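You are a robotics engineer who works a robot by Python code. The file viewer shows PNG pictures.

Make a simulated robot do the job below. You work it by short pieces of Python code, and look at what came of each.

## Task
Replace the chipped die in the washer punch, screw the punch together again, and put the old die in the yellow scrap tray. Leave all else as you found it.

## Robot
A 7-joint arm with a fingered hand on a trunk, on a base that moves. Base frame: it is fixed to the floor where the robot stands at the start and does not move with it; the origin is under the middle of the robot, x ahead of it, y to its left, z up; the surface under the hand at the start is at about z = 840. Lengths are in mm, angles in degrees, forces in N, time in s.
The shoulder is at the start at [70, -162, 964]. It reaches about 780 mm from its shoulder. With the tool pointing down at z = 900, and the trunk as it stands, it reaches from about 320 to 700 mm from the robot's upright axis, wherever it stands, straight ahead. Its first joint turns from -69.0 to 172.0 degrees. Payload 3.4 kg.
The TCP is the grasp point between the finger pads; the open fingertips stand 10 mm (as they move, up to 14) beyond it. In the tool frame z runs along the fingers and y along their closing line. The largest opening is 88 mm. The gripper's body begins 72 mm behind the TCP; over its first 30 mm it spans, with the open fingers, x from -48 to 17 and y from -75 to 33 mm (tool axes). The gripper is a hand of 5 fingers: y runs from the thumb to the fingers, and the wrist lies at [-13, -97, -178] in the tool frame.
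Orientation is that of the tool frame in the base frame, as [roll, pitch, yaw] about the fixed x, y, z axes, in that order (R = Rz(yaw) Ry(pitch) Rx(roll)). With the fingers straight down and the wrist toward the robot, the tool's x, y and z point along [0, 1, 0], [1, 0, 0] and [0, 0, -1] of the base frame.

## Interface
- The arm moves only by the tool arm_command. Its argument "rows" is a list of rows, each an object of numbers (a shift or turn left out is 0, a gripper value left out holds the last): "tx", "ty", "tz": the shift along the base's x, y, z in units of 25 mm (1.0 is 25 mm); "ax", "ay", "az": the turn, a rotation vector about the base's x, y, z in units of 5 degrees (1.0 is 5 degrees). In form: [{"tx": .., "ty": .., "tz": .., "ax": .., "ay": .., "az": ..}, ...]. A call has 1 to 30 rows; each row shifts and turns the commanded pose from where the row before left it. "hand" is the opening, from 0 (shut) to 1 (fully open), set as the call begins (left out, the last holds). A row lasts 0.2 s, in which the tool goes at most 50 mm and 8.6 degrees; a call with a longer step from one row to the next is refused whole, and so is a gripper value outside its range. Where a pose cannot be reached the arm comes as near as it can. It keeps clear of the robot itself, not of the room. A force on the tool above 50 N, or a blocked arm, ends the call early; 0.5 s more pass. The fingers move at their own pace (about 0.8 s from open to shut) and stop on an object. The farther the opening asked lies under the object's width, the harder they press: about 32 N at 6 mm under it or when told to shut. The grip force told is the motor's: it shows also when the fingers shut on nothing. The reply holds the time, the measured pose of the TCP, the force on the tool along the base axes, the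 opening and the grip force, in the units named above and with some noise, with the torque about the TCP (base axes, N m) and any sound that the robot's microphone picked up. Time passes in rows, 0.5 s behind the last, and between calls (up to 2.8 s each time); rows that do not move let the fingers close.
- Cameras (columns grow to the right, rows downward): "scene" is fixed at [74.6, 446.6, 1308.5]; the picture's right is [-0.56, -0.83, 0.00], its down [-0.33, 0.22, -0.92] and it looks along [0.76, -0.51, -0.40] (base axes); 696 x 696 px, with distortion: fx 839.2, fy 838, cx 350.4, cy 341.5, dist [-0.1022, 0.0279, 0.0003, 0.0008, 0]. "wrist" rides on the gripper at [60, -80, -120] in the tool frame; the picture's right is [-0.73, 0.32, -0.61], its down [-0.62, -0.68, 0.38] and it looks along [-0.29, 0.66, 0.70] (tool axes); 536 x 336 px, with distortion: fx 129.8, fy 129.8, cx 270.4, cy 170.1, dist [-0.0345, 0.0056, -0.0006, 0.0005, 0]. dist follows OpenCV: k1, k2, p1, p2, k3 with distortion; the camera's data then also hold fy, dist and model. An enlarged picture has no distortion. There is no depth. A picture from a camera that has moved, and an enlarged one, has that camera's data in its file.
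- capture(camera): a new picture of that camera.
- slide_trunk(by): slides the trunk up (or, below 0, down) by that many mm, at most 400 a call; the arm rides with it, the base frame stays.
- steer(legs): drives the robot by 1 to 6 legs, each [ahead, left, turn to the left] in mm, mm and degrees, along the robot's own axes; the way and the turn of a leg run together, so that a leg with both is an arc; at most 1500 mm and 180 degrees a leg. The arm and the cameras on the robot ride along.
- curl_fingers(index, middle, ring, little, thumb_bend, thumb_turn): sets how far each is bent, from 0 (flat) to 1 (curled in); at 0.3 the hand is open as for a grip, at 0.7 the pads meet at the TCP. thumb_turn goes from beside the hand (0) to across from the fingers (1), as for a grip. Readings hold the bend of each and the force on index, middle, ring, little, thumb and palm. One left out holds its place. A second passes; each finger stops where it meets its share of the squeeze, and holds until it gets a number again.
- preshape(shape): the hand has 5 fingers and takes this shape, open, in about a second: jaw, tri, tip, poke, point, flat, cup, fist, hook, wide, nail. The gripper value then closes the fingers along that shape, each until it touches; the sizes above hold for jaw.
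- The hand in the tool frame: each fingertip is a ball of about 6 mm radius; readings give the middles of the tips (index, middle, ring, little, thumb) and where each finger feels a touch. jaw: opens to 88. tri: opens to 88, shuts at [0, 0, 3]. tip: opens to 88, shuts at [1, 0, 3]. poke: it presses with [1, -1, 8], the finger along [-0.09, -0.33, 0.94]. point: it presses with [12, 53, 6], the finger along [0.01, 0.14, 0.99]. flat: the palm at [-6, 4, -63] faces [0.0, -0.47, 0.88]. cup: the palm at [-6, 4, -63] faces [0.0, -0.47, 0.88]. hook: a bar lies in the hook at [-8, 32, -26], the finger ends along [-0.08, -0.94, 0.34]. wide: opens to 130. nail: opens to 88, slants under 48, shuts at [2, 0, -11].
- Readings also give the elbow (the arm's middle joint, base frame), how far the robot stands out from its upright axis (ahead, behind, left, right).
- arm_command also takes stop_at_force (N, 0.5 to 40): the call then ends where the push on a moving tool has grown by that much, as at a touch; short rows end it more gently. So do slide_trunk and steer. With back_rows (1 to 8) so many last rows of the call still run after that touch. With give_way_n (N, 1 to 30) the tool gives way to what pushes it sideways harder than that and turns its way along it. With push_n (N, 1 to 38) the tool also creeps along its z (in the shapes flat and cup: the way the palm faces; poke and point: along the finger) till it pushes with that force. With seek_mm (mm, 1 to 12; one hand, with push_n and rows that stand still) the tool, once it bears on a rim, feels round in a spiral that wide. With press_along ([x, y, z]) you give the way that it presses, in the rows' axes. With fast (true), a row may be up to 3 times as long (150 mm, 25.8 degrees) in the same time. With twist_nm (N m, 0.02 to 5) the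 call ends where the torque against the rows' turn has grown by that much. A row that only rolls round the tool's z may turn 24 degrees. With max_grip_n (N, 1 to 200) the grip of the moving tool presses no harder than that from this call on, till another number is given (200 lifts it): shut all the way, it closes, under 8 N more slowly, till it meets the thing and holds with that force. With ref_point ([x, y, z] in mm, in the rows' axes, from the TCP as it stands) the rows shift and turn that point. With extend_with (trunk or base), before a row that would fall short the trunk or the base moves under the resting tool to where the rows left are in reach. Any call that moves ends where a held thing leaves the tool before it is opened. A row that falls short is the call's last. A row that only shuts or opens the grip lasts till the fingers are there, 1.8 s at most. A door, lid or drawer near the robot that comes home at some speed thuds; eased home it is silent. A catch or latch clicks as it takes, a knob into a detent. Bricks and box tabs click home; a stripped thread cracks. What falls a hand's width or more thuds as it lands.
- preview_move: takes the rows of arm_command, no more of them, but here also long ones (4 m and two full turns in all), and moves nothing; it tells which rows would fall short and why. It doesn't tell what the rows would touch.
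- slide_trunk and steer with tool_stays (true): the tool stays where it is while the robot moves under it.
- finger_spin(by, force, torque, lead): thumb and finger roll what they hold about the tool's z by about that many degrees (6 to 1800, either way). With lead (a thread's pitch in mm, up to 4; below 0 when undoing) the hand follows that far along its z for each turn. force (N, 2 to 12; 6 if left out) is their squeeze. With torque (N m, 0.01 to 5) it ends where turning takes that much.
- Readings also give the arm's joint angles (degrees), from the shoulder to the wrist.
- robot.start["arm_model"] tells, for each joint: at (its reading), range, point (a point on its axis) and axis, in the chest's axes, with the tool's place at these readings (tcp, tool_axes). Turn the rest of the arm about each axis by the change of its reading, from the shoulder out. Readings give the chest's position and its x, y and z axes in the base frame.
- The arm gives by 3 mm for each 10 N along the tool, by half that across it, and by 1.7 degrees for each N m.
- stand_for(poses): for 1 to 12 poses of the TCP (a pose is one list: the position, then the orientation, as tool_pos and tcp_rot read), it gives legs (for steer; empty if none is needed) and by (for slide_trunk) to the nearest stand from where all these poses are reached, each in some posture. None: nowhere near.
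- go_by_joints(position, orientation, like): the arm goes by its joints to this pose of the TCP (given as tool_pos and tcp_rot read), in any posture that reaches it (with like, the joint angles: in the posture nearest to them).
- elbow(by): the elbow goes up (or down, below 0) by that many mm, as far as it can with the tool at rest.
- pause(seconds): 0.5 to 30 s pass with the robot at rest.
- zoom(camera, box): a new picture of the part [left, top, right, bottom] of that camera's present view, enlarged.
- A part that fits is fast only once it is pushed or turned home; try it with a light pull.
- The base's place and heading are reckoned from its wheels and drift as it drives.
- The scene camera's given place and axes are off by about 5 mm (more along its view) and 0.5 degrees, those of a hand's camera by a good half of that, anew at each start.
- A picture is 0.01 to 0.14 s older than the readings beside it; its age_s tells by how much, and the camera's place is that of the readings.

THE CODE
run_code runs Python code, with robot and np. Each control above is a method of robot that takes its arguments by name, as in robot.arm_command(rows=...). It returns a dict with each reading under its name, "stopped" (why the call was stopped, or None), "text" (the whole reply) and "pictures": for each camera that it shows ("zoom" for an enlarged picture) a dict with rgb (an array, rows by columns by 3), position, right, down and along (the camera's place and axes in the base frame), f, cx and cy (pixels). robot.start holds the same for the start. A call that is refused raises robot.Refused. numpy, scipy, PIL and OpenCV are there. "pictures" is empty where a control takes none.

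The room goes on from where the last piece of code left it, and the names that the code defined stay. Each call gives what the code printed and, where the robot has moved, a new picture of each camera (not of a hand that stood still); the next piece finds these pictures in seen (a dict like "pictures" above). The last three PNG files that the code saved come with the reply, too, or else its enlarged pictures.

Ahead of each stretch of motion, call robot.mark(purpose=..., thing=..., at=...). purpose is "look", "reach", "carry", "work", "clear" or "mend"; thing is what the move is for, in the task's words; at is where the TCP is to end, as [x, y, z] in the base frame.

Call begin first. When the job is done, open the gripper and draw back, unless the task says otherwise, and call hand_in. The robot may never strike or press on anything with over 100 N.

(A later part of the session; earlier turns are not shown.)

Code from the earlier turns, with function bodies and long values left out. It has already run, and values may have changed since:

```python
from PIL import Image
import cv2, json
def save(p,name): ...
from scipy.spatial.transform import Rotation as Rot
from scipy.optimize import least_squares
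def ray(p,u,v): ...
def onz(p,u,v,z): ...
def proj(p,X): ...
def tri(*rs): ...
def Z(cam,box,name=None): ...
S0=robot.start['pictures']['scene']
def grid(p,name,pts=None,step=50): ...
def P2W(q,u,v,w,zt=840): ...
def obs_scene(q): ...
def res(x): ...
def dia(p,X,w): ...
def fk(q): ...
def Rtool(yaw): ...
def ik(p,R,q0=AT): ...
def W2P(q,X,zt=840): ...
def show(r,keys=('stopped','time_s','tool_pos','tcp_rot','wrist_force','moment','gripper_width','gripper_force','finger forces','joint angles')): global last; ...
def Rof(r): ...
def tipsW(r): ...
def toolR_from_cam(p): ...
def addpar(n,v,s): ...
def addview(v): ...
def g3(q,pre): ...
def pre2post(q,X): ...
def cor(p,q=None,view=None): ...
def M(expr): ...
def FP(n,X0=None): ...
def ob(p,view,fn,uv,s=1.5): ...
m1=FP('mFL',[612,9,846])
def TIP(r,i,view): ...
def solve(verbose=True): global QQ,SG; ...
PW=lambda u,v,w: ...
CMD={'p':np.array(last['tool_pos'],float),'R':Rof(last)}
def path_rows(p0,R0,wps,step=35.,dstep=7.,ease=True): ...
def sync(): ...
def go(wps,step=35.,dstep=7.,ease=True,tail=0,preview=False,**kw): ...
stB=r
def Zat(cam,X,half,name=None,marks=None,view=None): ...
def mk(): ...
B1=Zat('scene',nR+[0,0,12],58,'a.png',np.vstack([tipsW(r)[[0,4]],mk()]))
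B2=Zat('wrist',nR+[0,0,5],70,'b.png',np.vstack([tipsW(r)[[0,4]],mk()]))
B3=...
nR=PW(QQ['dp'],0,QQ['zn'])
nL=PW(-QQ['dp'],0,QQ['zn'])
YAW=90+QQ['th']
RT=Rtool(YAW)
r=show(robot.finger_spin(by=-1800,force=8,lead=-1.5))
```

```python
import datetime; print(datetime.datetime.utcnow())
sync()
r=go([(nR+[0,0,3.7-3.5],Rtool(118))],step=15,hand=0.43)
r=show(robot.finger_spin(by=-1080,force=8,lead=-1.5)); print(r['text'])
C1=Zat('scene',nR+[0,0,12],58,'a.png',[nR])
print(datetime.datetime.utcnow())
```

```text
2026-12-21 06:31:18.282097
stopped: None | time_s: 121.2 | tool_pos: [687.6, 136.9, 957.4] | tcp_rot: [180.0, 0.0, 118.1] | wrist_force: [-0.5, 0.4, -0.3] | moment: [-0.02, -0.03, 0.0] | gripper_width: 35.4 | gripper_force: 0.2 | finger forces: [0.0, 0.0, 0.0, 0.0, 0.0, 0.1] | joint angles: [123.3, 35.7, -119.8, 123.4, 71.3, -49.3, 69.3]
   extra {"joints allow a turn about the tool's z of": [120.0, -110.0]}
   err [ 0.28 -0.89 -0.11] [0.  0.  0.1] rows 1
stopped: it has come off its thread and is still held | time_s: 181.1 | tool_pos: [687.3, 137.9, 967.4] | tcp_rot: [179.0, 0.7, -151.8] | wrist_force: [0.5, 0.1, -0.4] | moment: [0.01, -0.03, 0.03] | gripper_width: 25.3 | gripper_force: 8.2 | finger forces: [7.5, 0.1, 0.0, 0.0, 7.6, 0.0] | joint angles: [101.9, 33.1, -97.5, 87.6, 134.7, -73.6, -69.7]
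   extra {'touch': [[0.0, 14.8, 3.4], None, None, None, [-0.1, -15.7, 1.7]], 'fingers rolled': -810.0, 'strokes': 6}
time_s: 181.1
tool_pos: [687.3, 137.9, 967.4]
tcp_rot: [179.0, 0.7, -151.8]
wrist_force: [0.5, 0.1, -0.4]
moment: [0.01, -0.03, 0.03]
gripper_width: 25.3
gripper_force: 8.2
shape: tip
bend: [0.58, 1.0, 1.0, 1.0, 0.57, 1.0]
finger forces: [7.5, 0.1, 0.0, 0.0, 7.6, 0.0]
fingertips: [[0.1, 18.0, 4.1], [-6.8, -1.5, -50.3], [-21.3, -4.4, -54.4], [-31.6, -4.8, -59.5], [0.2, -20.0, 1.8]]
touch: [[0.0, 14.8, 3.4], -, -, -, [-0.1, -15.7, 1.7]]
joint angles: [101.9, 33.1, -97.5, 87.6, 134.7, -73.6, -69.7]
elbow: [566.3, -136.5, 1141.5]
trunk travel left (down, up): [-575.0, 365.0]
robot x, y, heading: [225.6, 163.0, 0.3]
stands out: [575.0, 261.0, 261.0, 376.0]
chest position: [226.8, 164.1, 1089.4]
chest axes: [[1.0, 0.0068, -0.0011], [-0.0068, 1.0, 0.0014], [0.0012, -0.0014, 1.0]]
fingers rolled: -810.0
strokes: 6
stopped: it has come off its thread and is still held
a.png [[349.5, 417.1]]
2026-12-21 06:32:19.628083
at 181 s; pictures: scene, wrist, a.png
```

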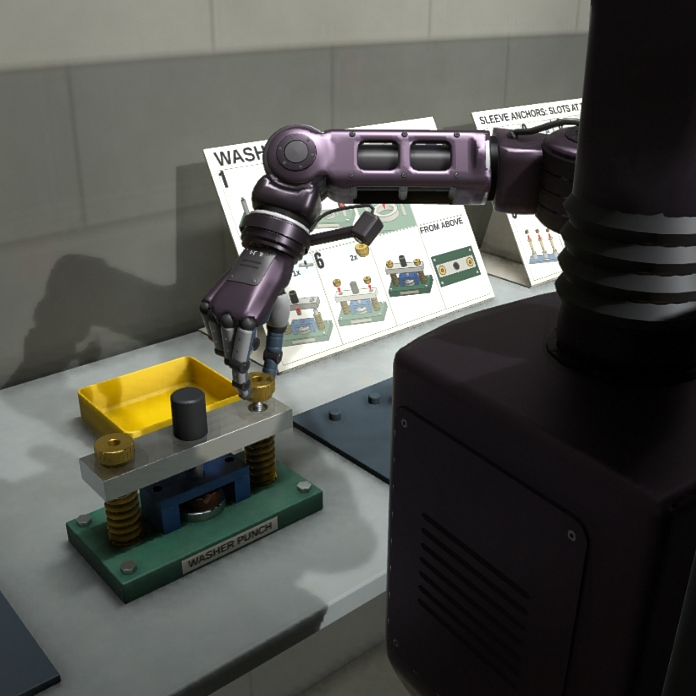

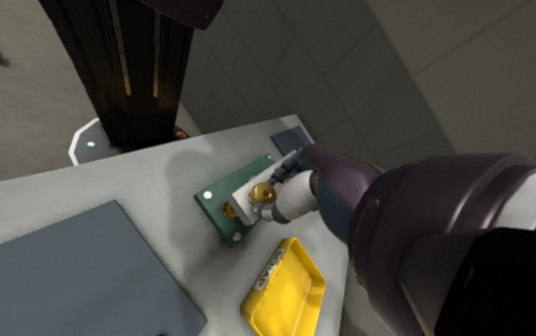

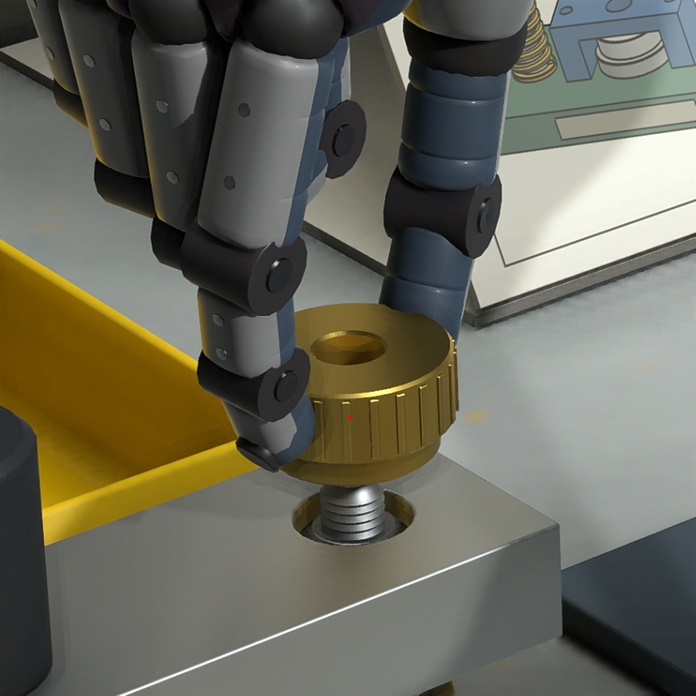

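```python
stD=last
q=QQ
pts={'bFR':PW(q['bu'],-q['bv'],q['bz']),'bBR':PW(q['bu'],q['bv'],q['bz']),'bFL':PW(-q['bu'],-q['bv'],q['bz']),'pFR':PW(q['Lp'],-q['Wp'],q['zp1']),'pBR':PW(q['Lp'],q['Wp'],q['zp1']),'baseFR':PW(q['Lb'],-q['Wb'],q['Hb']),'mFL':g3(q,'mFL_')}
print(list(pts))
D1=Zat('wrist',PW(q['Lp'],-10,q['zp1']),80,'a.png',list(pts.values()))
D2=Zat('wrist',g3(q,'mFL_'),60,'b.png',[g3(q,'mFL_')])
D3=Zat('wrist',PW(76,190,40),90,'c.png')
print(proj(cor(S0),[PW(255,0,15),PW(205,0,15)]))
```

```text
['bFR', 'bBR', 'bFL', 'pFR', 'pBR', 'baseFR', 'mFL']
a.png [[176.9, 136.7], [273.2, 272.6], [379.1, 14.0], [255.3, 134.0], [323.5, 231.5], [136.1, 132.9], [-144.9, 155.3]]
b.png [[266.8, 164.5]]
[[398.15 422.63]
 [364.14 437.74]]
at 181 s; pictures: a.png, b.png, c.png
```

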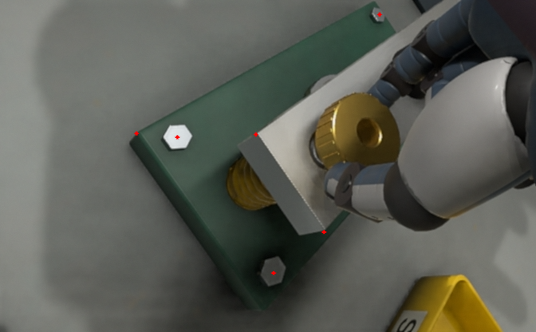

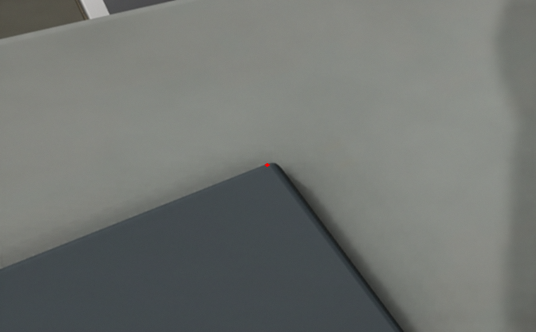

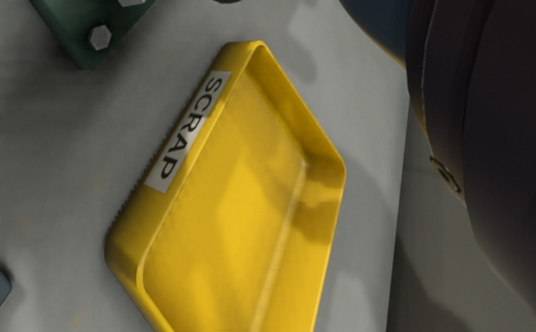

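```python
for p,e,uv,s in [(D1,'bu,-bv,bz',(177.5,137),.7),(D1,'bu,bv,bz',(272.5,271),.8),(D1,'-bu,-bv,bz',(378,14.5),1),(D1,'Lp,-Wp,zp1',(256,133),1),(D1,'Lp,Wp,zp1',(325,231),1)]: ob(p,'vD',e,uv,s)
ob(D2,'vD',m1,(272,163),2.5)
solve()
nR=PW(QQ['dp'],0,QQ['zn']); nL=PW(-QQ['dp'],0,QQ['zn']); print(nR,nL)
zmat=np.mean([QQ['mFL_z'],QQ['mFR_z'],QQ['mBR_z']])
spotR=PW(250,0,0); spotR[2]=zmat
spotL=PW(203,0,0); spotL[2]=zmat
sync()
robot.mark(purpose='carry',thing='right nut',at=[float(spotR[0]),float(spotR[1]),float(zmat+15)])
p0=CMD['p'].copy(); R0=CMD['R']
wps=[(p0+[0,0,16],Rtool(208.2)),(PW(135,0,140),Rtool(170)),(spotR+[0,0,70],Rtool(115)),(spotR+[0,0,23],Rtool(105))]
go(wps,step=25,preview=True)
```

```text
cost 38.73264251846858 218
{'x': (677.84, 0.45), 'y': (209.21, 0.49), 'th': (7.43, 0.18), 'Lb': (104.01, 0.46), 'Wb': (54.11, 0.33), 'Hb': (20.76, 0.64), 'Lp': (94.37, 0.37), 'Wp': (22.71, 0.15), 'zp0': (78.85, 0.7), 'zp1': (98.25, 0.73), 'dp': (71.81, 0.3), 'zn': (115.53, 0.78), 'Ls': (45.5, 0.26), 'Ws': (19.67, 0.28), 'zs': (55.46, 0.66), 'dh': (37.37, 0.24), 'Li': (29.11, 0.23), 'zi': (45.5, 0.72), 'zk': (135.04, 1.02), 'zt': (841.87, 1.02), 'sc_tx': (-1.54, 2.79), 'sc_rx': (-0.05, 0.07), 'wc_tx': (0.22, 0.45), 'wc_rx': (-0.13, 0.1), 'sc_ty': (-0.06, 2.45), 'sc_ry': (0.49, 0.12), 'wc_ty': (-2.8, 0.5), 'wc_ry': (-0.13, 0.07), 'sc_tz': (0.45, 1.98), 'sc_rz': (0.33, 0.18), 'wc_tz': (-2.75, 0.53), 'wc_rz': (0.07, 0.17), 'o_x': (-1.68, 1.23), 'o_y': (1.35, 1.14), 'o_a': (0.29, 0.16), 'bu': (91.56, 0.37), 'bv': (41.91, 0.22), 'bz': (25.53, 0.63), 'die_x': (756.69, 1.26), 'die_y': (-96.15, 1.19), 'die_z': (870.45, 1.13), 'peg1_x': (769.19, 1.15), 'peg1_y': (1.21, 0.87), 'peg1_z': (857.46, 1.19), 'mFL_x': (602.78, 0.62), 'mFL_y': (18.12, 0.64), 'mFL_z': (847.34, 1.03),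 'mFR_x': (628.57, 1.07), 'mFR_y': (-178.11, 1.5), 'mFR_z': (847.89, 1.21), 'mBR_x': (825.47, 2.12), 'mBR_y': (-152.95, 1.97), 'mBR_z': (847.6, 1.7)}
[(2, [-0.3, -2.2]), (14, [-0.0, -2.2])]
[687.12 138.   957.4 ] [668.56 280.41 957.4 ]
every row is in reach
fingertips at the last pose, as now bent (base frame): [[727.0, -34.0, 867.0], [710.0, -46.0, 921.0], [711.0, -60.0, 926.0], [714.0, -69.0, 930.0], [690.0, -44.0, 869.0]]
at 181 s; pictures: scene, wrist
```

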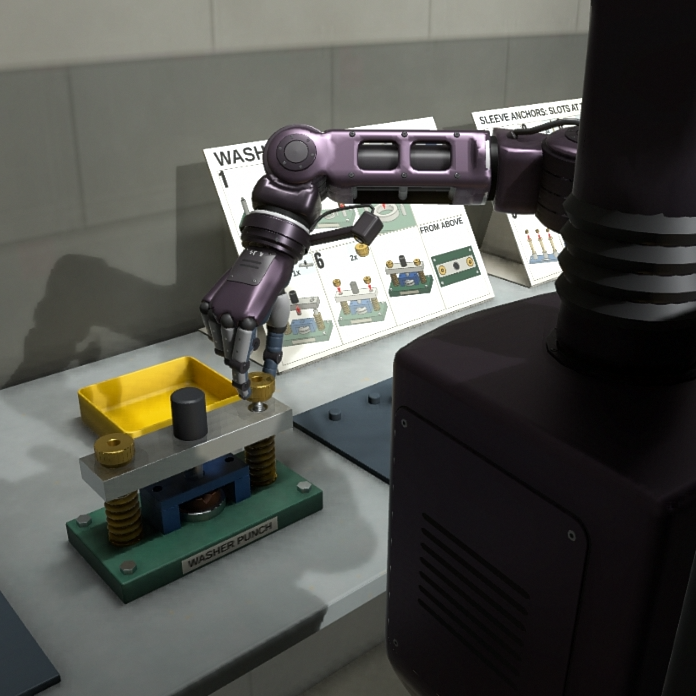

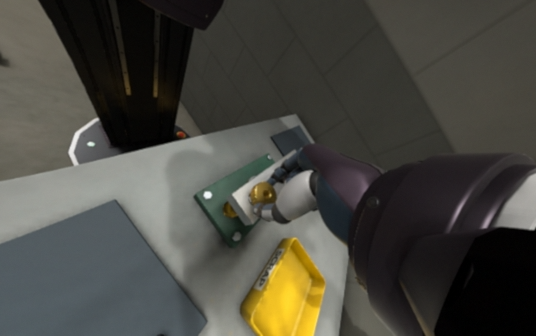

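```python
r=go(wps,step=22); stE=r
def cam_pts(p,uv): return ray(cor(p),*uv)
E1=Zat('wrist',np.array(r['tool_pos'])+[0,0,-5],45,'a.png',[np.array(r['tool_pos'])+[0,0,2]])
E2=Zat('scene',np.array(r['tool_pos'])+[0,0,-5],58,'b.png',[np.array(r['tool_pos'])+[0,0,2]])
```

```text
stopped: stopped in row 5: the held thing left the tool; the commanded pose is now the measured one | time_s: 182.4 | tool_pos: [691.0, 121.9, 982.4] | tcp_rot: [-179.9, -0.3, -162.4] | wrist_force: [0.7, -0.1, -0.5] | moment: [0.01, 0.0, 0.0] | gripper_width: 3.6 | gripper_force: 0.1 | finger forces: [0.0, 0.1, 0.1, 0.0, 0.0, 0.0] | joint angles: [105.3, 37.6, -98.8, 91.4, 133.4, -69.9, -59.7]
   extra {"joints allow a turn about the tool's z of": [190.0, -30.0], 'stopped in row 5': 'the held thing left the tool; the commanded pose is now the measured one'}
time_s: 182.4
tool_pos: [691.0, 121.9, 982.4]
tcp_rot: [-179.9, -0.3, -162.4]
wrist_force: [0.7, -0.1, -0.5]
moment: [0.01, 0.0, 0.0]
gripper_width: 3.6
gripper_force: 0.1
shape: tip
bend: [0.74, 0.93, 0.96, 0.97, 0.8, 1.0]
finger forces: [0.0, 0.1, 0.1, 0.0, 0.0, 0.0]
fingertips: [[2.9, -5.6, -1.3], [-7.5, -3.0, -39.8], [-21.2, -5.9, -47.4], [-29.9, -6.6, -51.6], [-4.6, 3.7, -1.8]]
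joint angles: [105.3, 37.6, -98.8, 91.4, 133.4, -69.9, -59.7]
elbow: [552.2, -160.9, 1153.6]
joints allow a turn about the tool's z of: [190.0, -30.0]
trunk travel left (down, up): [-575.0, 365.0]
robot x, y, heading: [225.6, 163.0, 0.3]
stands out: [560.0, 261.0, 261.0, 397.0]
chest position: [226.7, 166.8, 1089.1]
chest axes: [[1.0, 0.0068, -0.0015], [-0.0068, 1.0, 0.0007], [0.0015, -0.0007, 1.0]]
stopped in row 5: the held thing left the tool; the commanded pose is now the measured one
   err [-19.15 160.6  111.79] [ 0.06  0.35 92.6 ] rows 22
a.png [[285.8, 154.6]]
b.png [[346.1, 307.7]]
at 182 s; pictures: scene, wrist, a.png, b.png
```

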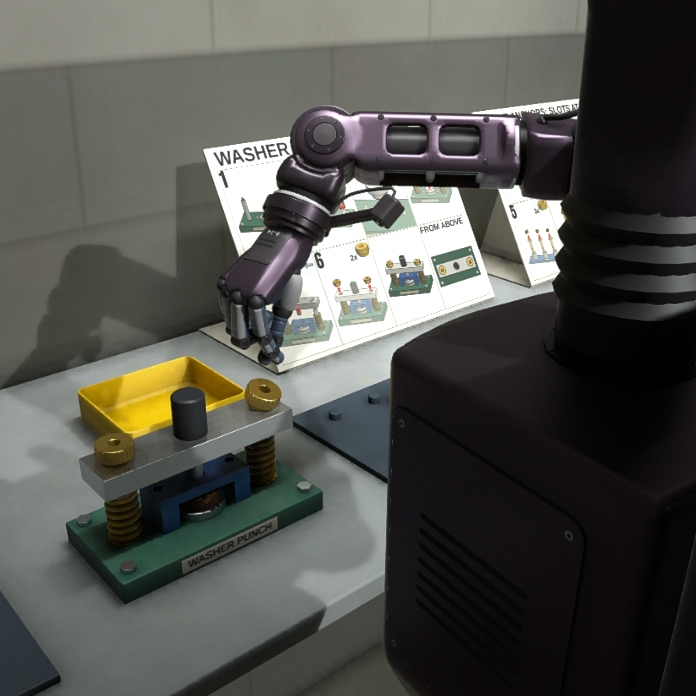

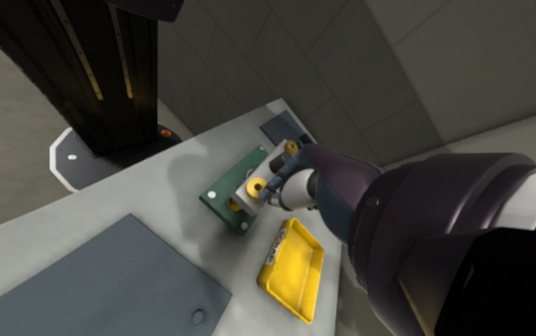

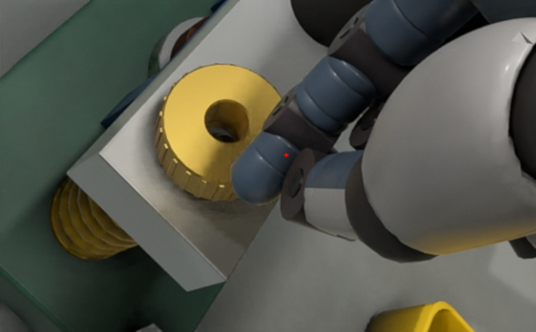

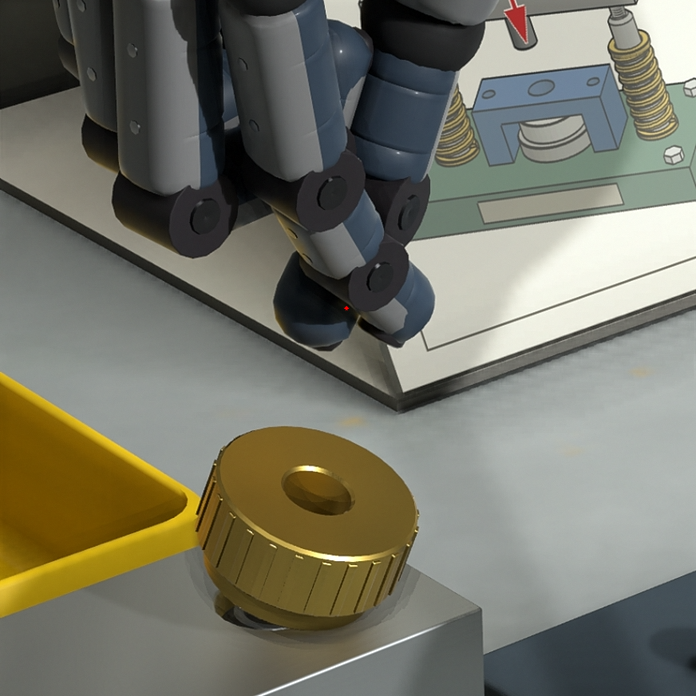

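```python
def circ(c,n,r,m=72):
    n=np.array(n,float); n/=np.linalg.norm(n); a=np.cross(n,[0,1,0.]); a/=np.linalg.norm(a); b=np.cross(n,a)
    t=np.linspace(0,2*np.pi,m,endpoint=False); return np.array(c)+r*(np.outer(np.cos(t),a)+np.outer(np.sin(t),b))
def fit_circle(obs,c0,r0,rs=None,ns=None):
    """obs: list of (corrected pic, pts on circle or None, centre uv or None)"""
    def f(x):
        c=x[:3]; n=np.array([x[3],x[4],1.]); n/=np.linalg.norm(n); out=[]
        for p,pts,cen in obs:
            if pts is not None:
                uv=proj(p,circ(c,n,x[5],720))
                for a in pts:
                    d=np.linalg.norm(uv-a,axis=1); i=d.argmin(); t=uv[(i+1)%720]-uv[i-1]; t/=np.linalg.norm(t)
                    out.append((a[0]-uv[i,0])*t[1]-(a[1]-uv[i,1])*t[0])
            if cen is not None: out+=list(proj(p,c)[0]-cen)
        if rs: out.append((x[5]-r0)/rs)
        if ns: out+=[x[3]/ns,x[4]/ns]
        return np.array(out)
    r=least_squares(f,np.r_[c0,0,0,r0],diff_step=None); x=r.x; n=np.array([x[3],x[4],1.]); n/=np.linalg.norm(n)
    print('circle',x[:3],'n',n,'tilt',np.degrees(np.arccos(n[2])).round(1),'r',x[5].round(2),'res',r.fun.round(1))
    return x[:3],n,x[5]
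def draw(p,name,curves,view=None,scale=1):
    im=cv2.resize(p['rgb'],None,fx=scale,fy=scale,interpolation=cv2.INTER_CUBIC) if scale!=1 else p['rgb'].copy()
    pc=cor(p,view=view)
    for C in curves:
        for q in proj(pc,C):
            q=(q+.5)*scale-.5
            if np.abs(q).max()<5000: cv2.circle(im,(int(round(q[0]*16)),int(round(q[1]*16))),14,(255,0,0),-1,cv2.LINE_AA,4)
    Image.fromarray(im).save(name)
c,n,rr=fit_circle([(cor(E2),[(216,468),(240,437),(285,427),(340,436),(390,467),(415,505),(411,535),(385,554),(340,558),(290,547),(245,520),(222,492)],(318,491)),(cor(E1),[(165,120),(178,83),(215,66),(255,73),(225,180),(185,164)],(226,121))],nR+[0,-5,4],15.6)
draw(E2,'a.png',[circ(c,n,rr),circ(c-17.3*n,n,13.5)]); draw(E1,'b.png',[circ(c,n,rr)],scale=2)
```

```text
circle [680.91 133.3  960.32] n [-0.3  -0.18  0.94] tilt 20.6 r 15.55 res [-2.   0.2  0.5 -0.6  0.6 -0.3 -1.6 -1.2  0.7  0.5  0.5 -0.5 -0.8  0.8  1.7  0.9  1.4 -0.3  1.7  0.2  1.6 -0.4]
at 182 s; pictures: a.png, b.png
```

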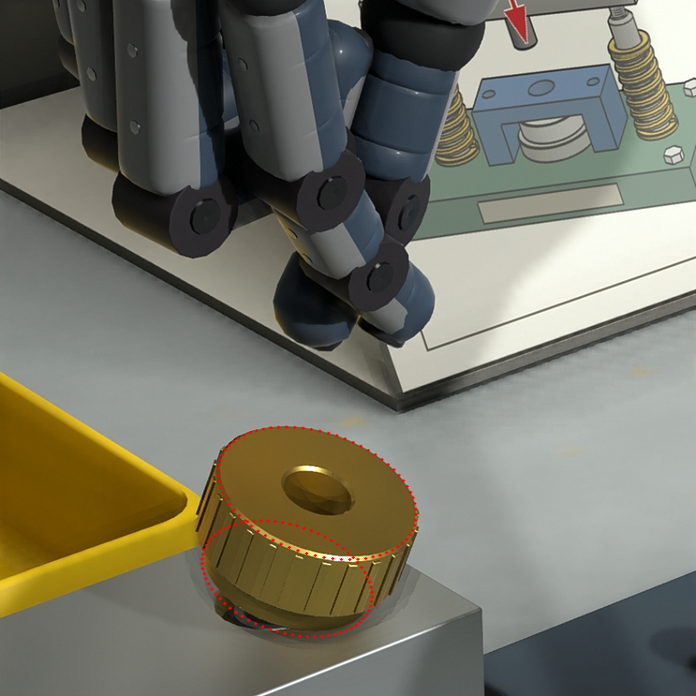

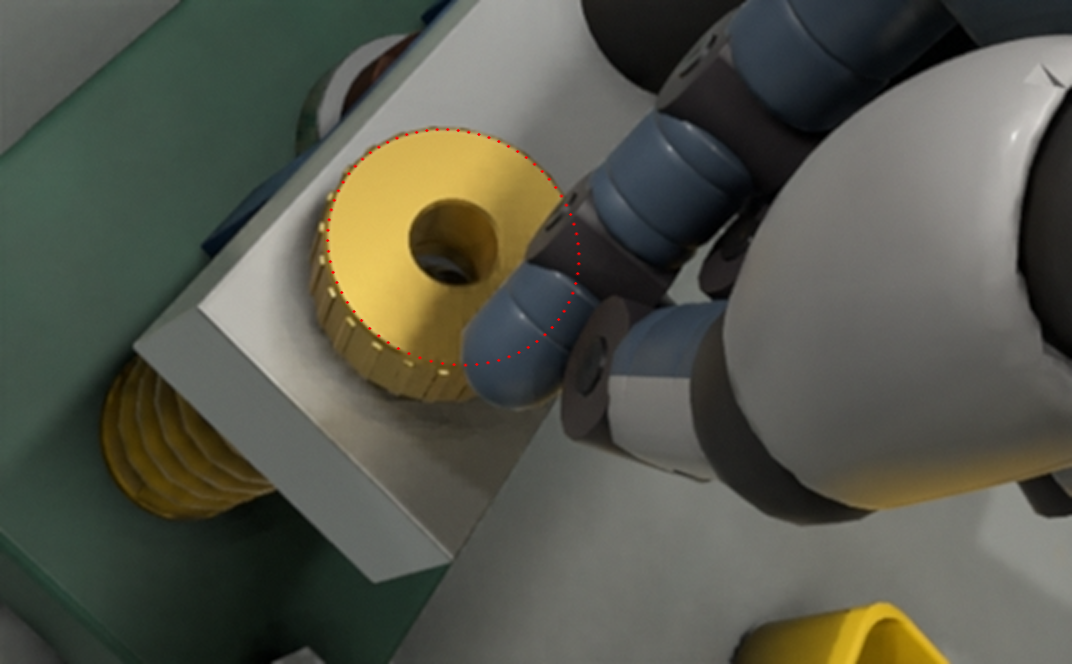

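```python
def Raxis(n,yaw):
    n=np.array(n,float); ax=np.cross([0,0,1.],n); s=np.linalg.norm(ax)
    Rt=Rot.from_rotvec(ax/s*np.arcsin(s)).as_matrix() if s>1e-9 else np.eye(3)
    return Rt@Rtool(yaw)
cN,nN=c.copy(),n.copy()
Rg=Raxis(nN,200); pg_=cN-3.0*nN
sync()
robot.mark(purpose='mend',thing='right nut',at=pg_.tolist())
go([(cN+30*nN,Rg),(pg_,Rg)],preview=True)
```

```text
every row is in reach
fingertips at the last pose, as now bent (base frame): [[679.0, 125.0, 958.0], [675.0, 124.0, 998.0], [686.0, 125.0, 1009.0], [693.0, 125.0, 1017.0], [683.0, 136.0, 962.0]]
at 182 s; pictures: scene, wrist
```

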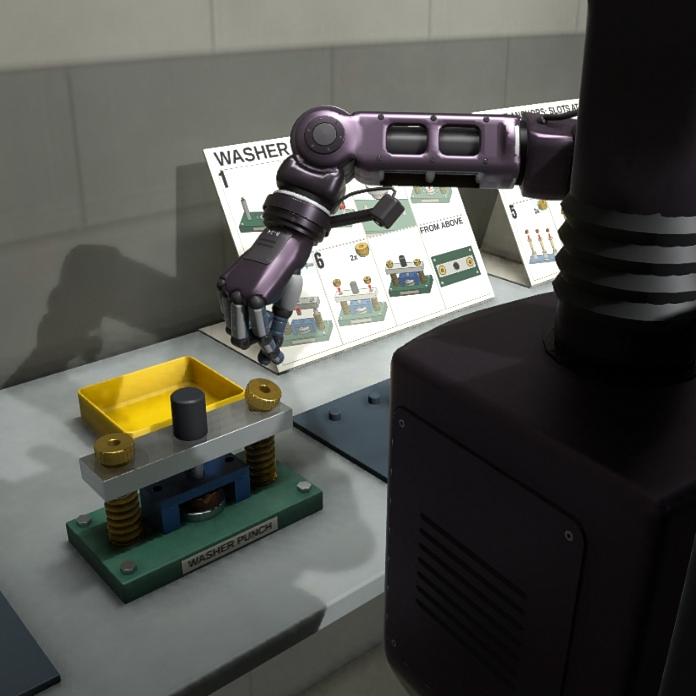

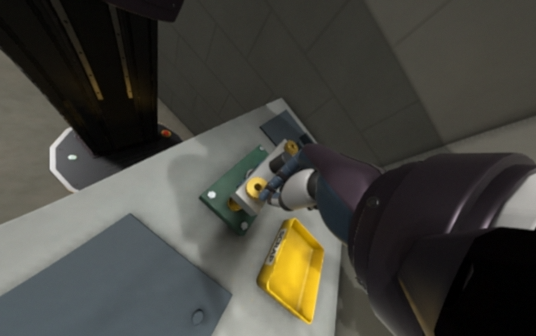

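```python
r=go([(cN+32*nN,Rg)])
r=show(robot.preshape(shape='tri')); print(r['fingertips'],r['bend'])
F1=Zat('wrist',cN,45,None); F2=Zat('scene',cN+[0,0,15],58,None)
draw(F1,'a.png',[circ(cN,nN,15.55)]); draw(F2,'b.png',[circ(cN,nN,15.55),tipsW(r)])
```

```text
stopped: None | time_s: 183.9 | tool_pos: [668.3, 125.2, 990.4] | tcp_rot: [175.7, 20.4, -161.1] | wrist_force: [0.6, -0.7, -0.4] | moment: [0.01, 0.03, 0.01] | gripper_width: 0.0 | gripper_force: 31.3 | finger forces: [0.1, 0.1, 0.0, 0.0, 0.0, 0.0] | joint angles: [104.2, 49.4, -95.0, 112.1, 122.5, -51.8, -61.0]
   extra {"joints allow a turn about the tool's z of": [30.0, -140.0]}
   err [-2.94 -2.36  0.12] [ 0.33 -0.07 -0.28] rows 5
stopped: None | time_s: 184.8 | tool_pos: [667.7, 126.1, 991.0] | tcp_rot: [175.8, 20.2, -161.2] | wrist_force: [-0.3, 0.5, -0.6] | moment: [0.02, 0.01, 0.03] | gripper_width: 80.4 | gripper_force: 0.0 | finger forces: [0.0, 0.1, 0.0, 0.0, 0.0, 0.0] | joint angles: [104.3, 49.5, -94.9, 112.0, 122.7, -52.0, -61.1]
[[5.9, 45.8, 2.6], [-8.5, 44.0, 3.7], [-20.9, -5.7, -48.5], [-29.8, -5.7, -52.5], [-0.3, -43.0, 3.0]] [0.33, 0.35, 0.96, 0.97, 0.32, 1.0]
at 185 s; pictures: scene, wrist, a.png, b.png
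```

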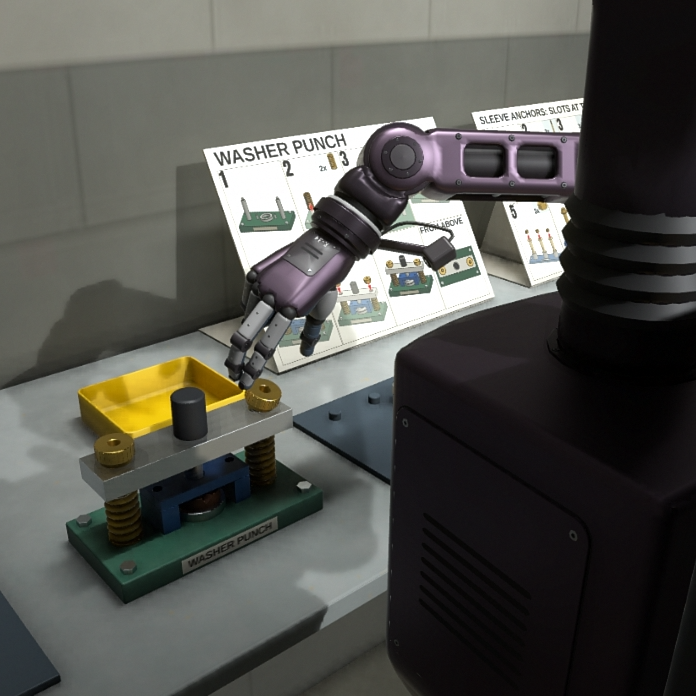

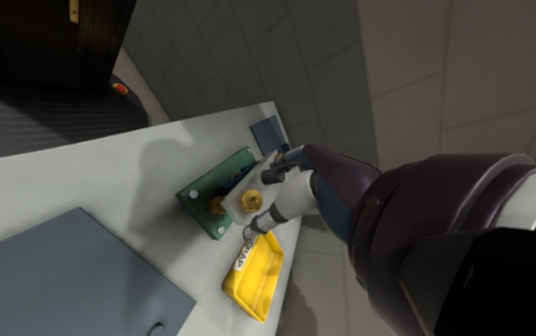

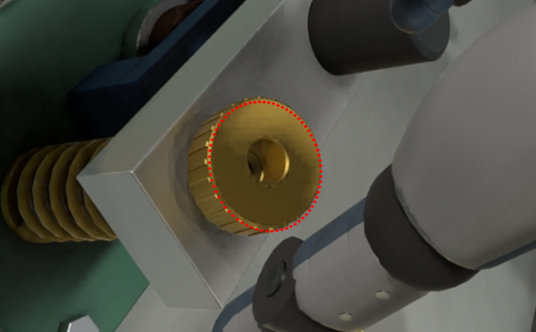

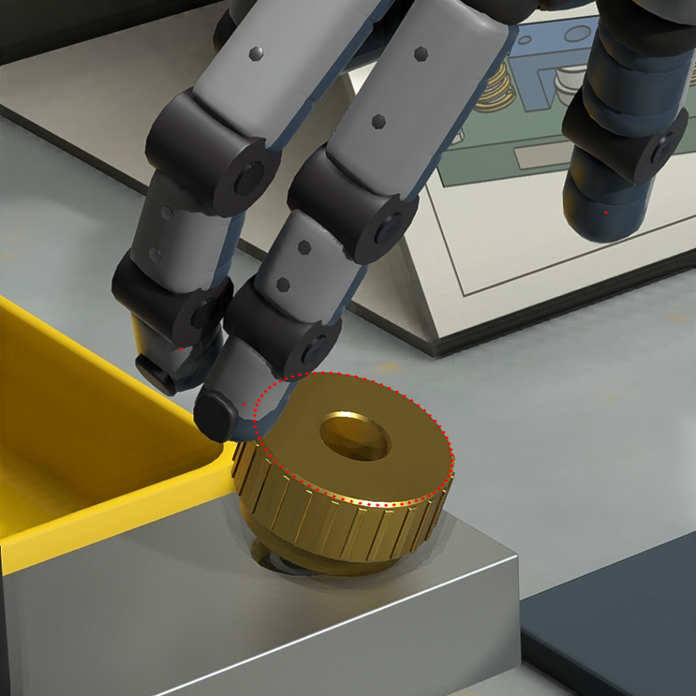

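```python
sync()
pg_=cN-3.0*nN+Rg@np.array([0.8,0,0])
r=go([(pg_+14*nN,Rg),(pg_,Rg)],step=10,hand=0.55,max_grip_n=10,tail=1); print(r['fingertips'])
print('nut top in tool',Rof(r).T@(cN-np.array(r['tool_pos'])))
F1=Zat('wrist',cN,45,None); F2=Zat('scene',cN+[0,0,15],58,None)
draw(F1,'a.png',[circ(cN,nN,15.55)]); draw(F2,'b.png',[circ(cN,nN,15.55),tipsW(r)])
```

```text
stopped: None | time_s: 186.5 | tool_pos: [681.7, 133.9, 958.8] | tcp_rot: [176.2, 20.4, -160.4] | wrist_force: [-0.3, -0.4, 0.0] | moment: [-0.02, 0.0, 0.02] | gripper_width: 49.0 | gripper_force: 0.2 | finger forces: [0.0, 0.0, 0.0, 0.0, 0.1, 0.0] | joint angles: [99.6, 47.3, -95.9, 109.7, 119.7, -49.4, -63.6]
   extra {"joints allow a turn about the tool's z of": [30.0, -140.0]}
   err [0.59 0.31 1.56] [-0.11 -0.23  0.25] rows 7
[[6.8, 29.5, 3.0], [-6.7, 29.8, 2.4], [-21.2, -6.7, -47.0], [-30.7, -6.3, -52.1], [-0.1, -30.6, 2.5]]
nut top in tool [ 0.35 -0.18 -1.77]
at 187 s; pictures: scene, wrist, a.png, b.png
```

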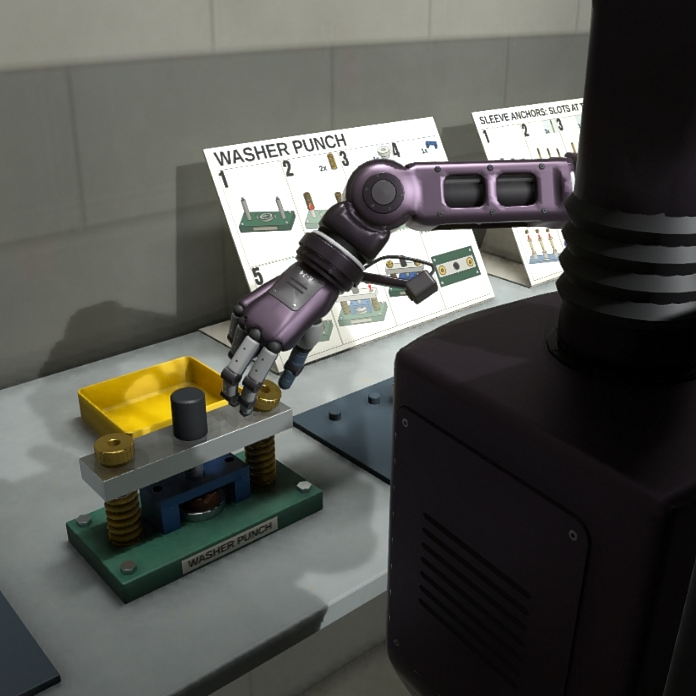

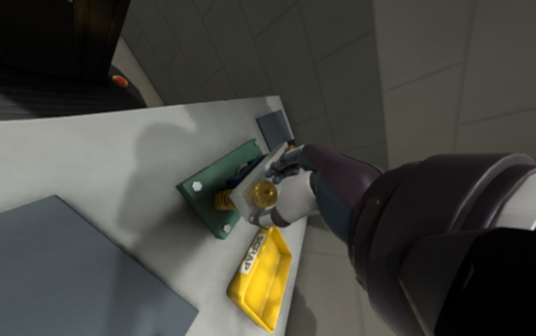

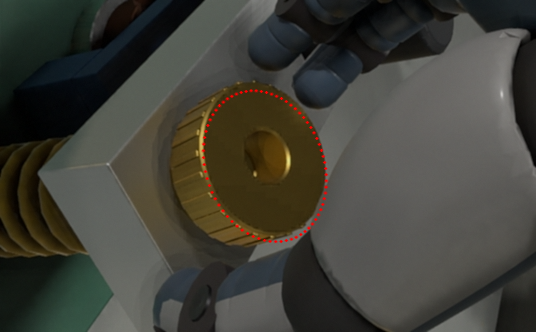

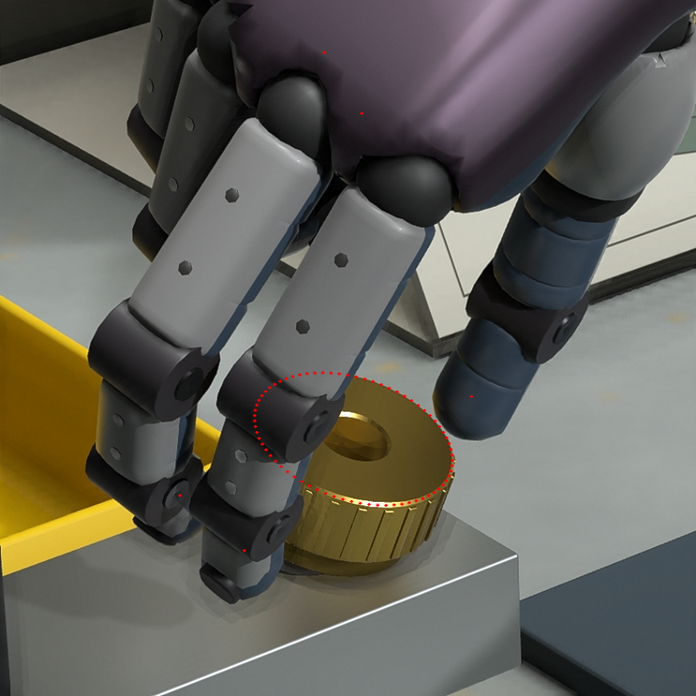

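```python
r=go([(CMD['p']-1.8*nN,None)],hand=0.0,max_grip_n=10,tail=5); print(r['fingertips'],r.get('touch'))
F1=Zat('wrist',cN,45,None); F2=Zat('scene',cN+[0,0,15],58,None)
draw(F1,'a.png',[circ(cN,nN,15.55)]); draw(F2,'b.png',[circ(cN,nN,15.55),tipsW(r)])
```

```text
stopped: None | time_s: 188.2 | tool_pos: [681.9, 134.9, 955.7] | tcp_rot: [176.1, 20.5, -160.5] | wrist_force: [-1.1, 0.4, 0.1] | moment: [-0.02, 0.03, 0.03] | gripper_width: 24.4 | gripper_force: 6.9 | finger forces: [4.1, 4.4, 0.0, 0.1, 7.2, 0.0] | joint angles: [99.3, 47.2, -95.9, 109.6, 119.5, -49.3, -63.8]
   extra {'mean force': [-0.07, 0.46, 0.22], 'touch': [[5.9, 15.0, 4.6], [-6.2, 14.7, 4.3], None, None, [-0.1, -16.5, 2.0]], "joints allow a turn about the tool's z of": [30.0, -140.0]}
   err [0.24 0.99 0.15] [ 0.01 -0.29  0.18] rows 6
[[6.7, 17.5, 4.1], [-7.4, 18.6, 3.4], [-21.2, -5.7, -49.5], [-29.9, -7.3, -54.2], [-0.1, -19.4, 2.7]] [[5.9, 15.0, 4.6], [-6.2, 14.7, 4.3], None, None, [-0.1, -16.5, 2.0]]
at 188 s; pictures: scene, wrist, a.png, b.png
```

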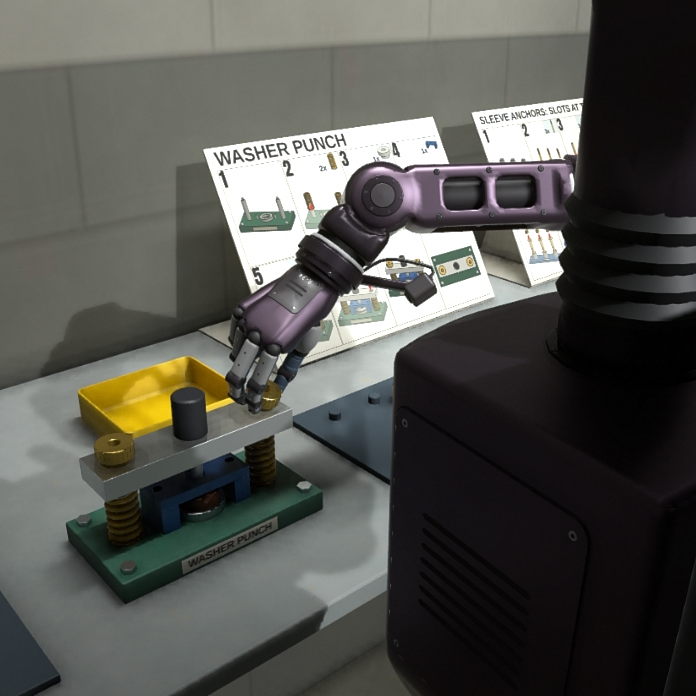

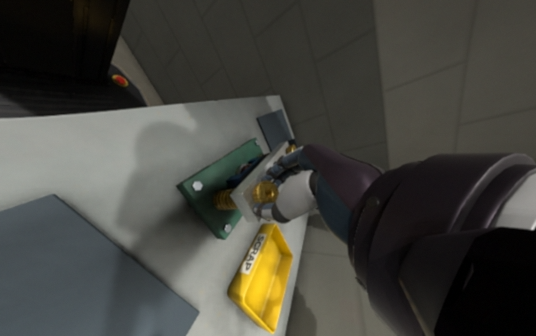

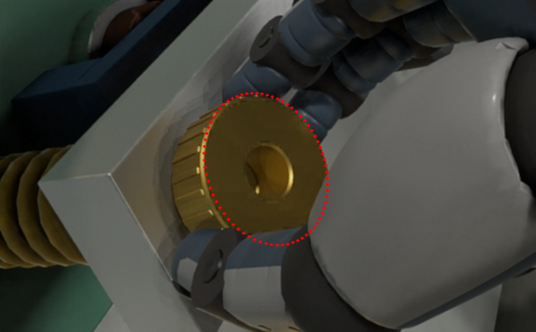

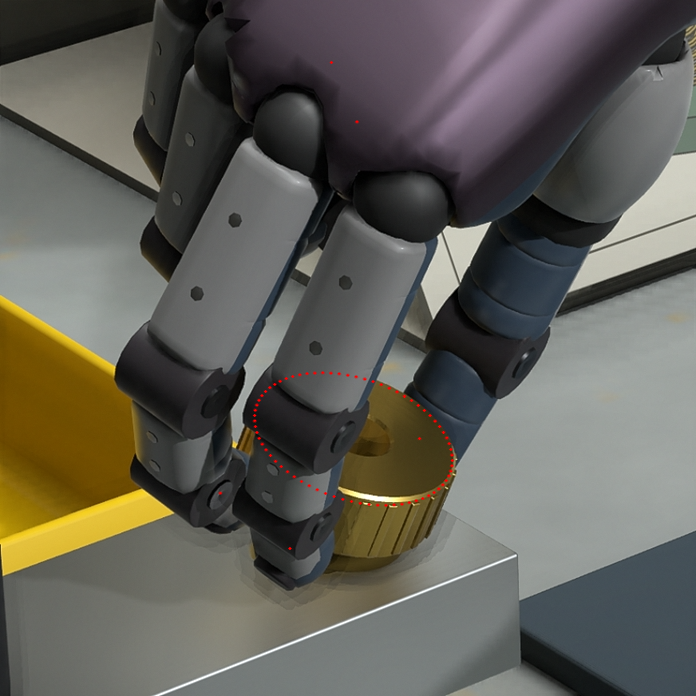

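```python
def nmix(a): 
    v=(1-a)*nN+a*np.array([0,0,1.]); return v/np.linalg.norm(v)
wps=[]
for a,b in [(0.45,(686.7,137,949)),(0.85,(687,137.5,956)),(1,(687,137.5,970))]:
    wps.append((np.array(b)+12.6*nmix(a),Raxis(nmix(a),200)))
robot.mark(purpose='carry',thing='right nut',at=[float(spotR[0]),float(spotR[1]),float(zmat+13)])
r=go(wps,step=7,dstep=4,tail=2); print(r['fingertips'],r.get('touch'))
F1=Zat('wrist',np.array(r['tool_pos']),45,'a.png'); F2=Zat('scene',np.array(r['tool_pos'])-[0,0,15],58,'b.png')
```

```text
stopped: None | time_s: 190.5 | tool_pos: [689.2, 136.5, 982.7] | tcp_rot: [-179.6, 0.1, -159.9] | wrist_force: [-0.8, -1.1, -1.0] | moment: [-0.02, -0.04, -0.04] | gripper_width: 23.4 | gripper_force: 9.9 | finger forces: [4.1, 5.0, 0.0, 0.0, 9.3, 0.1] | joint angles: [104.2, 34.8, -96.8, 90.3, 132.5, -70.9, -59.7]
   extra {'mean force': [-0.22, -0.07, -0.2], 'touch': [[7.0, 12.6, 3.5], [-6.4, 13.5, 2.8], None, None, [-0.8, -15.1, 2.4]], "joints allow a turn about the tool's z of": [200.0, -20.0]}
   err [ 2.2 -1.   0.1] [-0.34 -0.23  0.1 ] rows 11
[[8.2, 17.4, 4.1], [-7.9, 17.7, 2.7], [-20.9, -4.0, -55.0], [-30.9, -5.0, -59.4], [-0.1, -19.4, 2.7]] [[7.0, 12.6, 3.5], [-6.4, 13.5, 2.8], None, None, [-0.8, -15.1, 2.4]]
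at 191 s; pictures: scene, wrist, a.png, b.png
```

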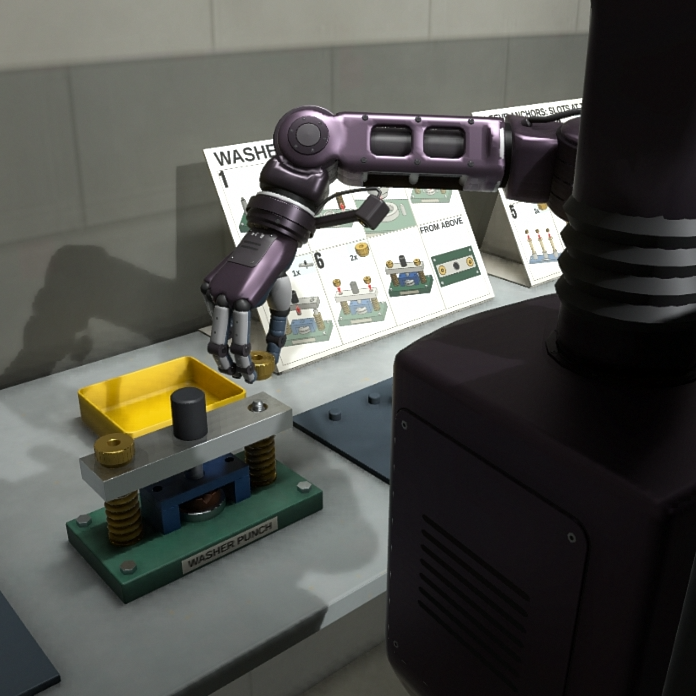

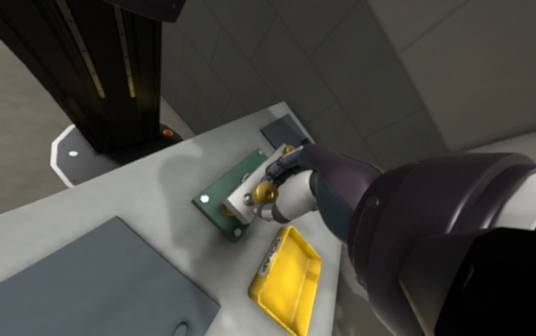

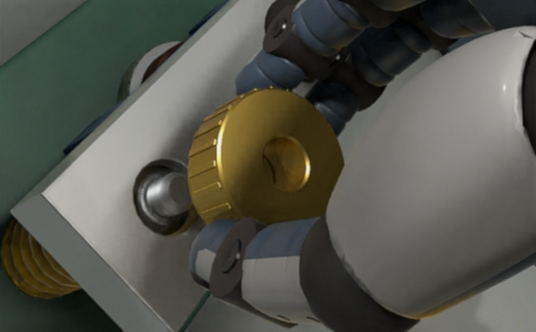

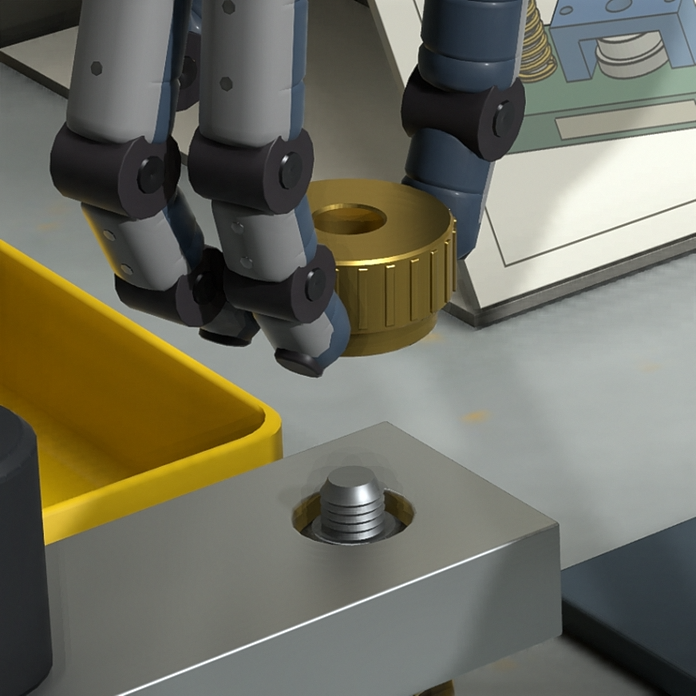

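```python
wps=[(PW(140,0,135),Rtool(165)),(spotR+[0,0,65],Rtool(112)),(spotR+[0,0,19],Rtool(100))]
r=go(wps,step=25); print(r.get('touch'))
if not r['stopped']:
    r=go([(CMD['p']-[0,0,10],None)],step=1.5,ease=False,stop_at_force=2.0); print(r.get('touch'))
F1=Zat('wrist',np.array(r['tool_pos']),45,'a.png'); F2=Zat('scene',np.array(r['tool_pos']),58,'b.png')
```

```text
stopped: None | time_s: 194.9 | tool_pos: [713.1, -39.7, 868.0] | tcp_rot: [-179.7, -0.1, 100.1] | wrist_force: [-0.1, 0.0, -1.7] | moment: [0.0, 0.02, -0.01] | gripper_width: 23.8 | gripper_force: 10.1 | finger forces: [4.1, 5.5, 0.0, 0.1, 9.4, 0.1] | joint angles: [108.8, 62.7, -122.8, 120.9, 55.1, -50.1, 63.3]
   extra {'touch': [[6.1, 14.2, 4.3], [-7.1, 14.3, 3.5], None, None, [-1.3, -15.8, 2.0]], "joints allow a turn about the tool's z of": [110.0, -30.0]}
   err [ 2.95 -1.    1.39] [0.05 0.31 0.1 ] rows 20
[[6.1, 14.2, 4.3], [-7.1, 14.3, 3.5], None, None, [-1.3, -15.8, 2.0]]
stopped: stopped in row 7: the force on the tool changed by as much as was asked; the commanded pose now lies on the row's line, as far along as the tool got | time_s: 196.8 | tool_pos: [713.2, -39.0, 860.3] | tcp_rot: [-179.7, -0.1, 100.3] | wrist_force: [-0.2, -0.2, -0.3] | moment: [0.01, -0.02, 0.01] | gripper_width: 23.6 | gripper_force: 10.0 | finger forces: [4.3, 5.7, 0.1, 0.0, 9.9, 0.0] | joint angles: [107.8, 62.1, -123.7, 120.4, 53.2, -49.1, 64.7]
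   extra {'touch': [[5.8, 12.7, 4.3], [-7.8, 14.5, 2.9], None, None, [-1.0, -15.8, 1.7]], "joints allow a turn about the tool's z of": [110.0, -20.0], 'stopped in row 7': "the force on the tool changed by as much as was asked; the commanded pose now lies on the row's line, as far along as the tool got"}
time_s: 196.8
tool_pos: [713.2, -39.0, 860.3]
tcp_rot: [-179.7, -0.1, 100.3]
wrist_force: [-0.2, -0.2, -0.3]
moment: [0.01, -0.02, 0.01]
gripper_width: 23.6
gripper_force: 10.0
shape: tri
bend: [0.59, 0.59, 1.0, 1.0, 0.59, 1.0]
finger forces: [4.3, 5.7, 0.1, 0.0, 9.9, 0.0]
fingertips: [[6.2, 17.4, 4.1], [-7.9, 17.7, 2.7], [-20.9, -4.0, -55.0], [-30.9, -5.0, -59.4], [-1.5, -20.5, 3.5]]
touch: [[5.8, 12.7, 4.3], [-7.8, 14.5, 2.9], -, -, [-1.0, -15.8, 1.7]]
joint angles: [107.8, 62.1, -123.7, 120.4, 53.2, -49.1, 64.7]
elbow: [461.2, -254.0, 1127.4]
joints allow a turn about the tool's z of: [110.0, -20.0]
trunk travel left (down, up): [-578.0, 362.0]
robot x, y, heading: [225.6, 163.0, 0.3]
stands out: [537.0, 261.0, 261.0, 498.0]
chest position: [225.8, 163.3, 1092.2]
chest axes: [[1.0, 0.0068, -0.0005], [-0.0068, 1.0, 0.002], [0.0006, -0.002, 1.0]]
stopped in row 7: the force on the tool changed by as much as was asked; the commanded pose now lies on the row's line, as far along as the tool got
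   err [ 3.05 -0.3   3.69] [0.05 0.31 0.3 ] rows 7
[[5.8, 12.7, 4.3], [-7.8, 14.5, 2.9], None, None, [-1.0, -15.8, 1.7]]
at 197 s; pictures: scene, wrist, a.png, b.png
```

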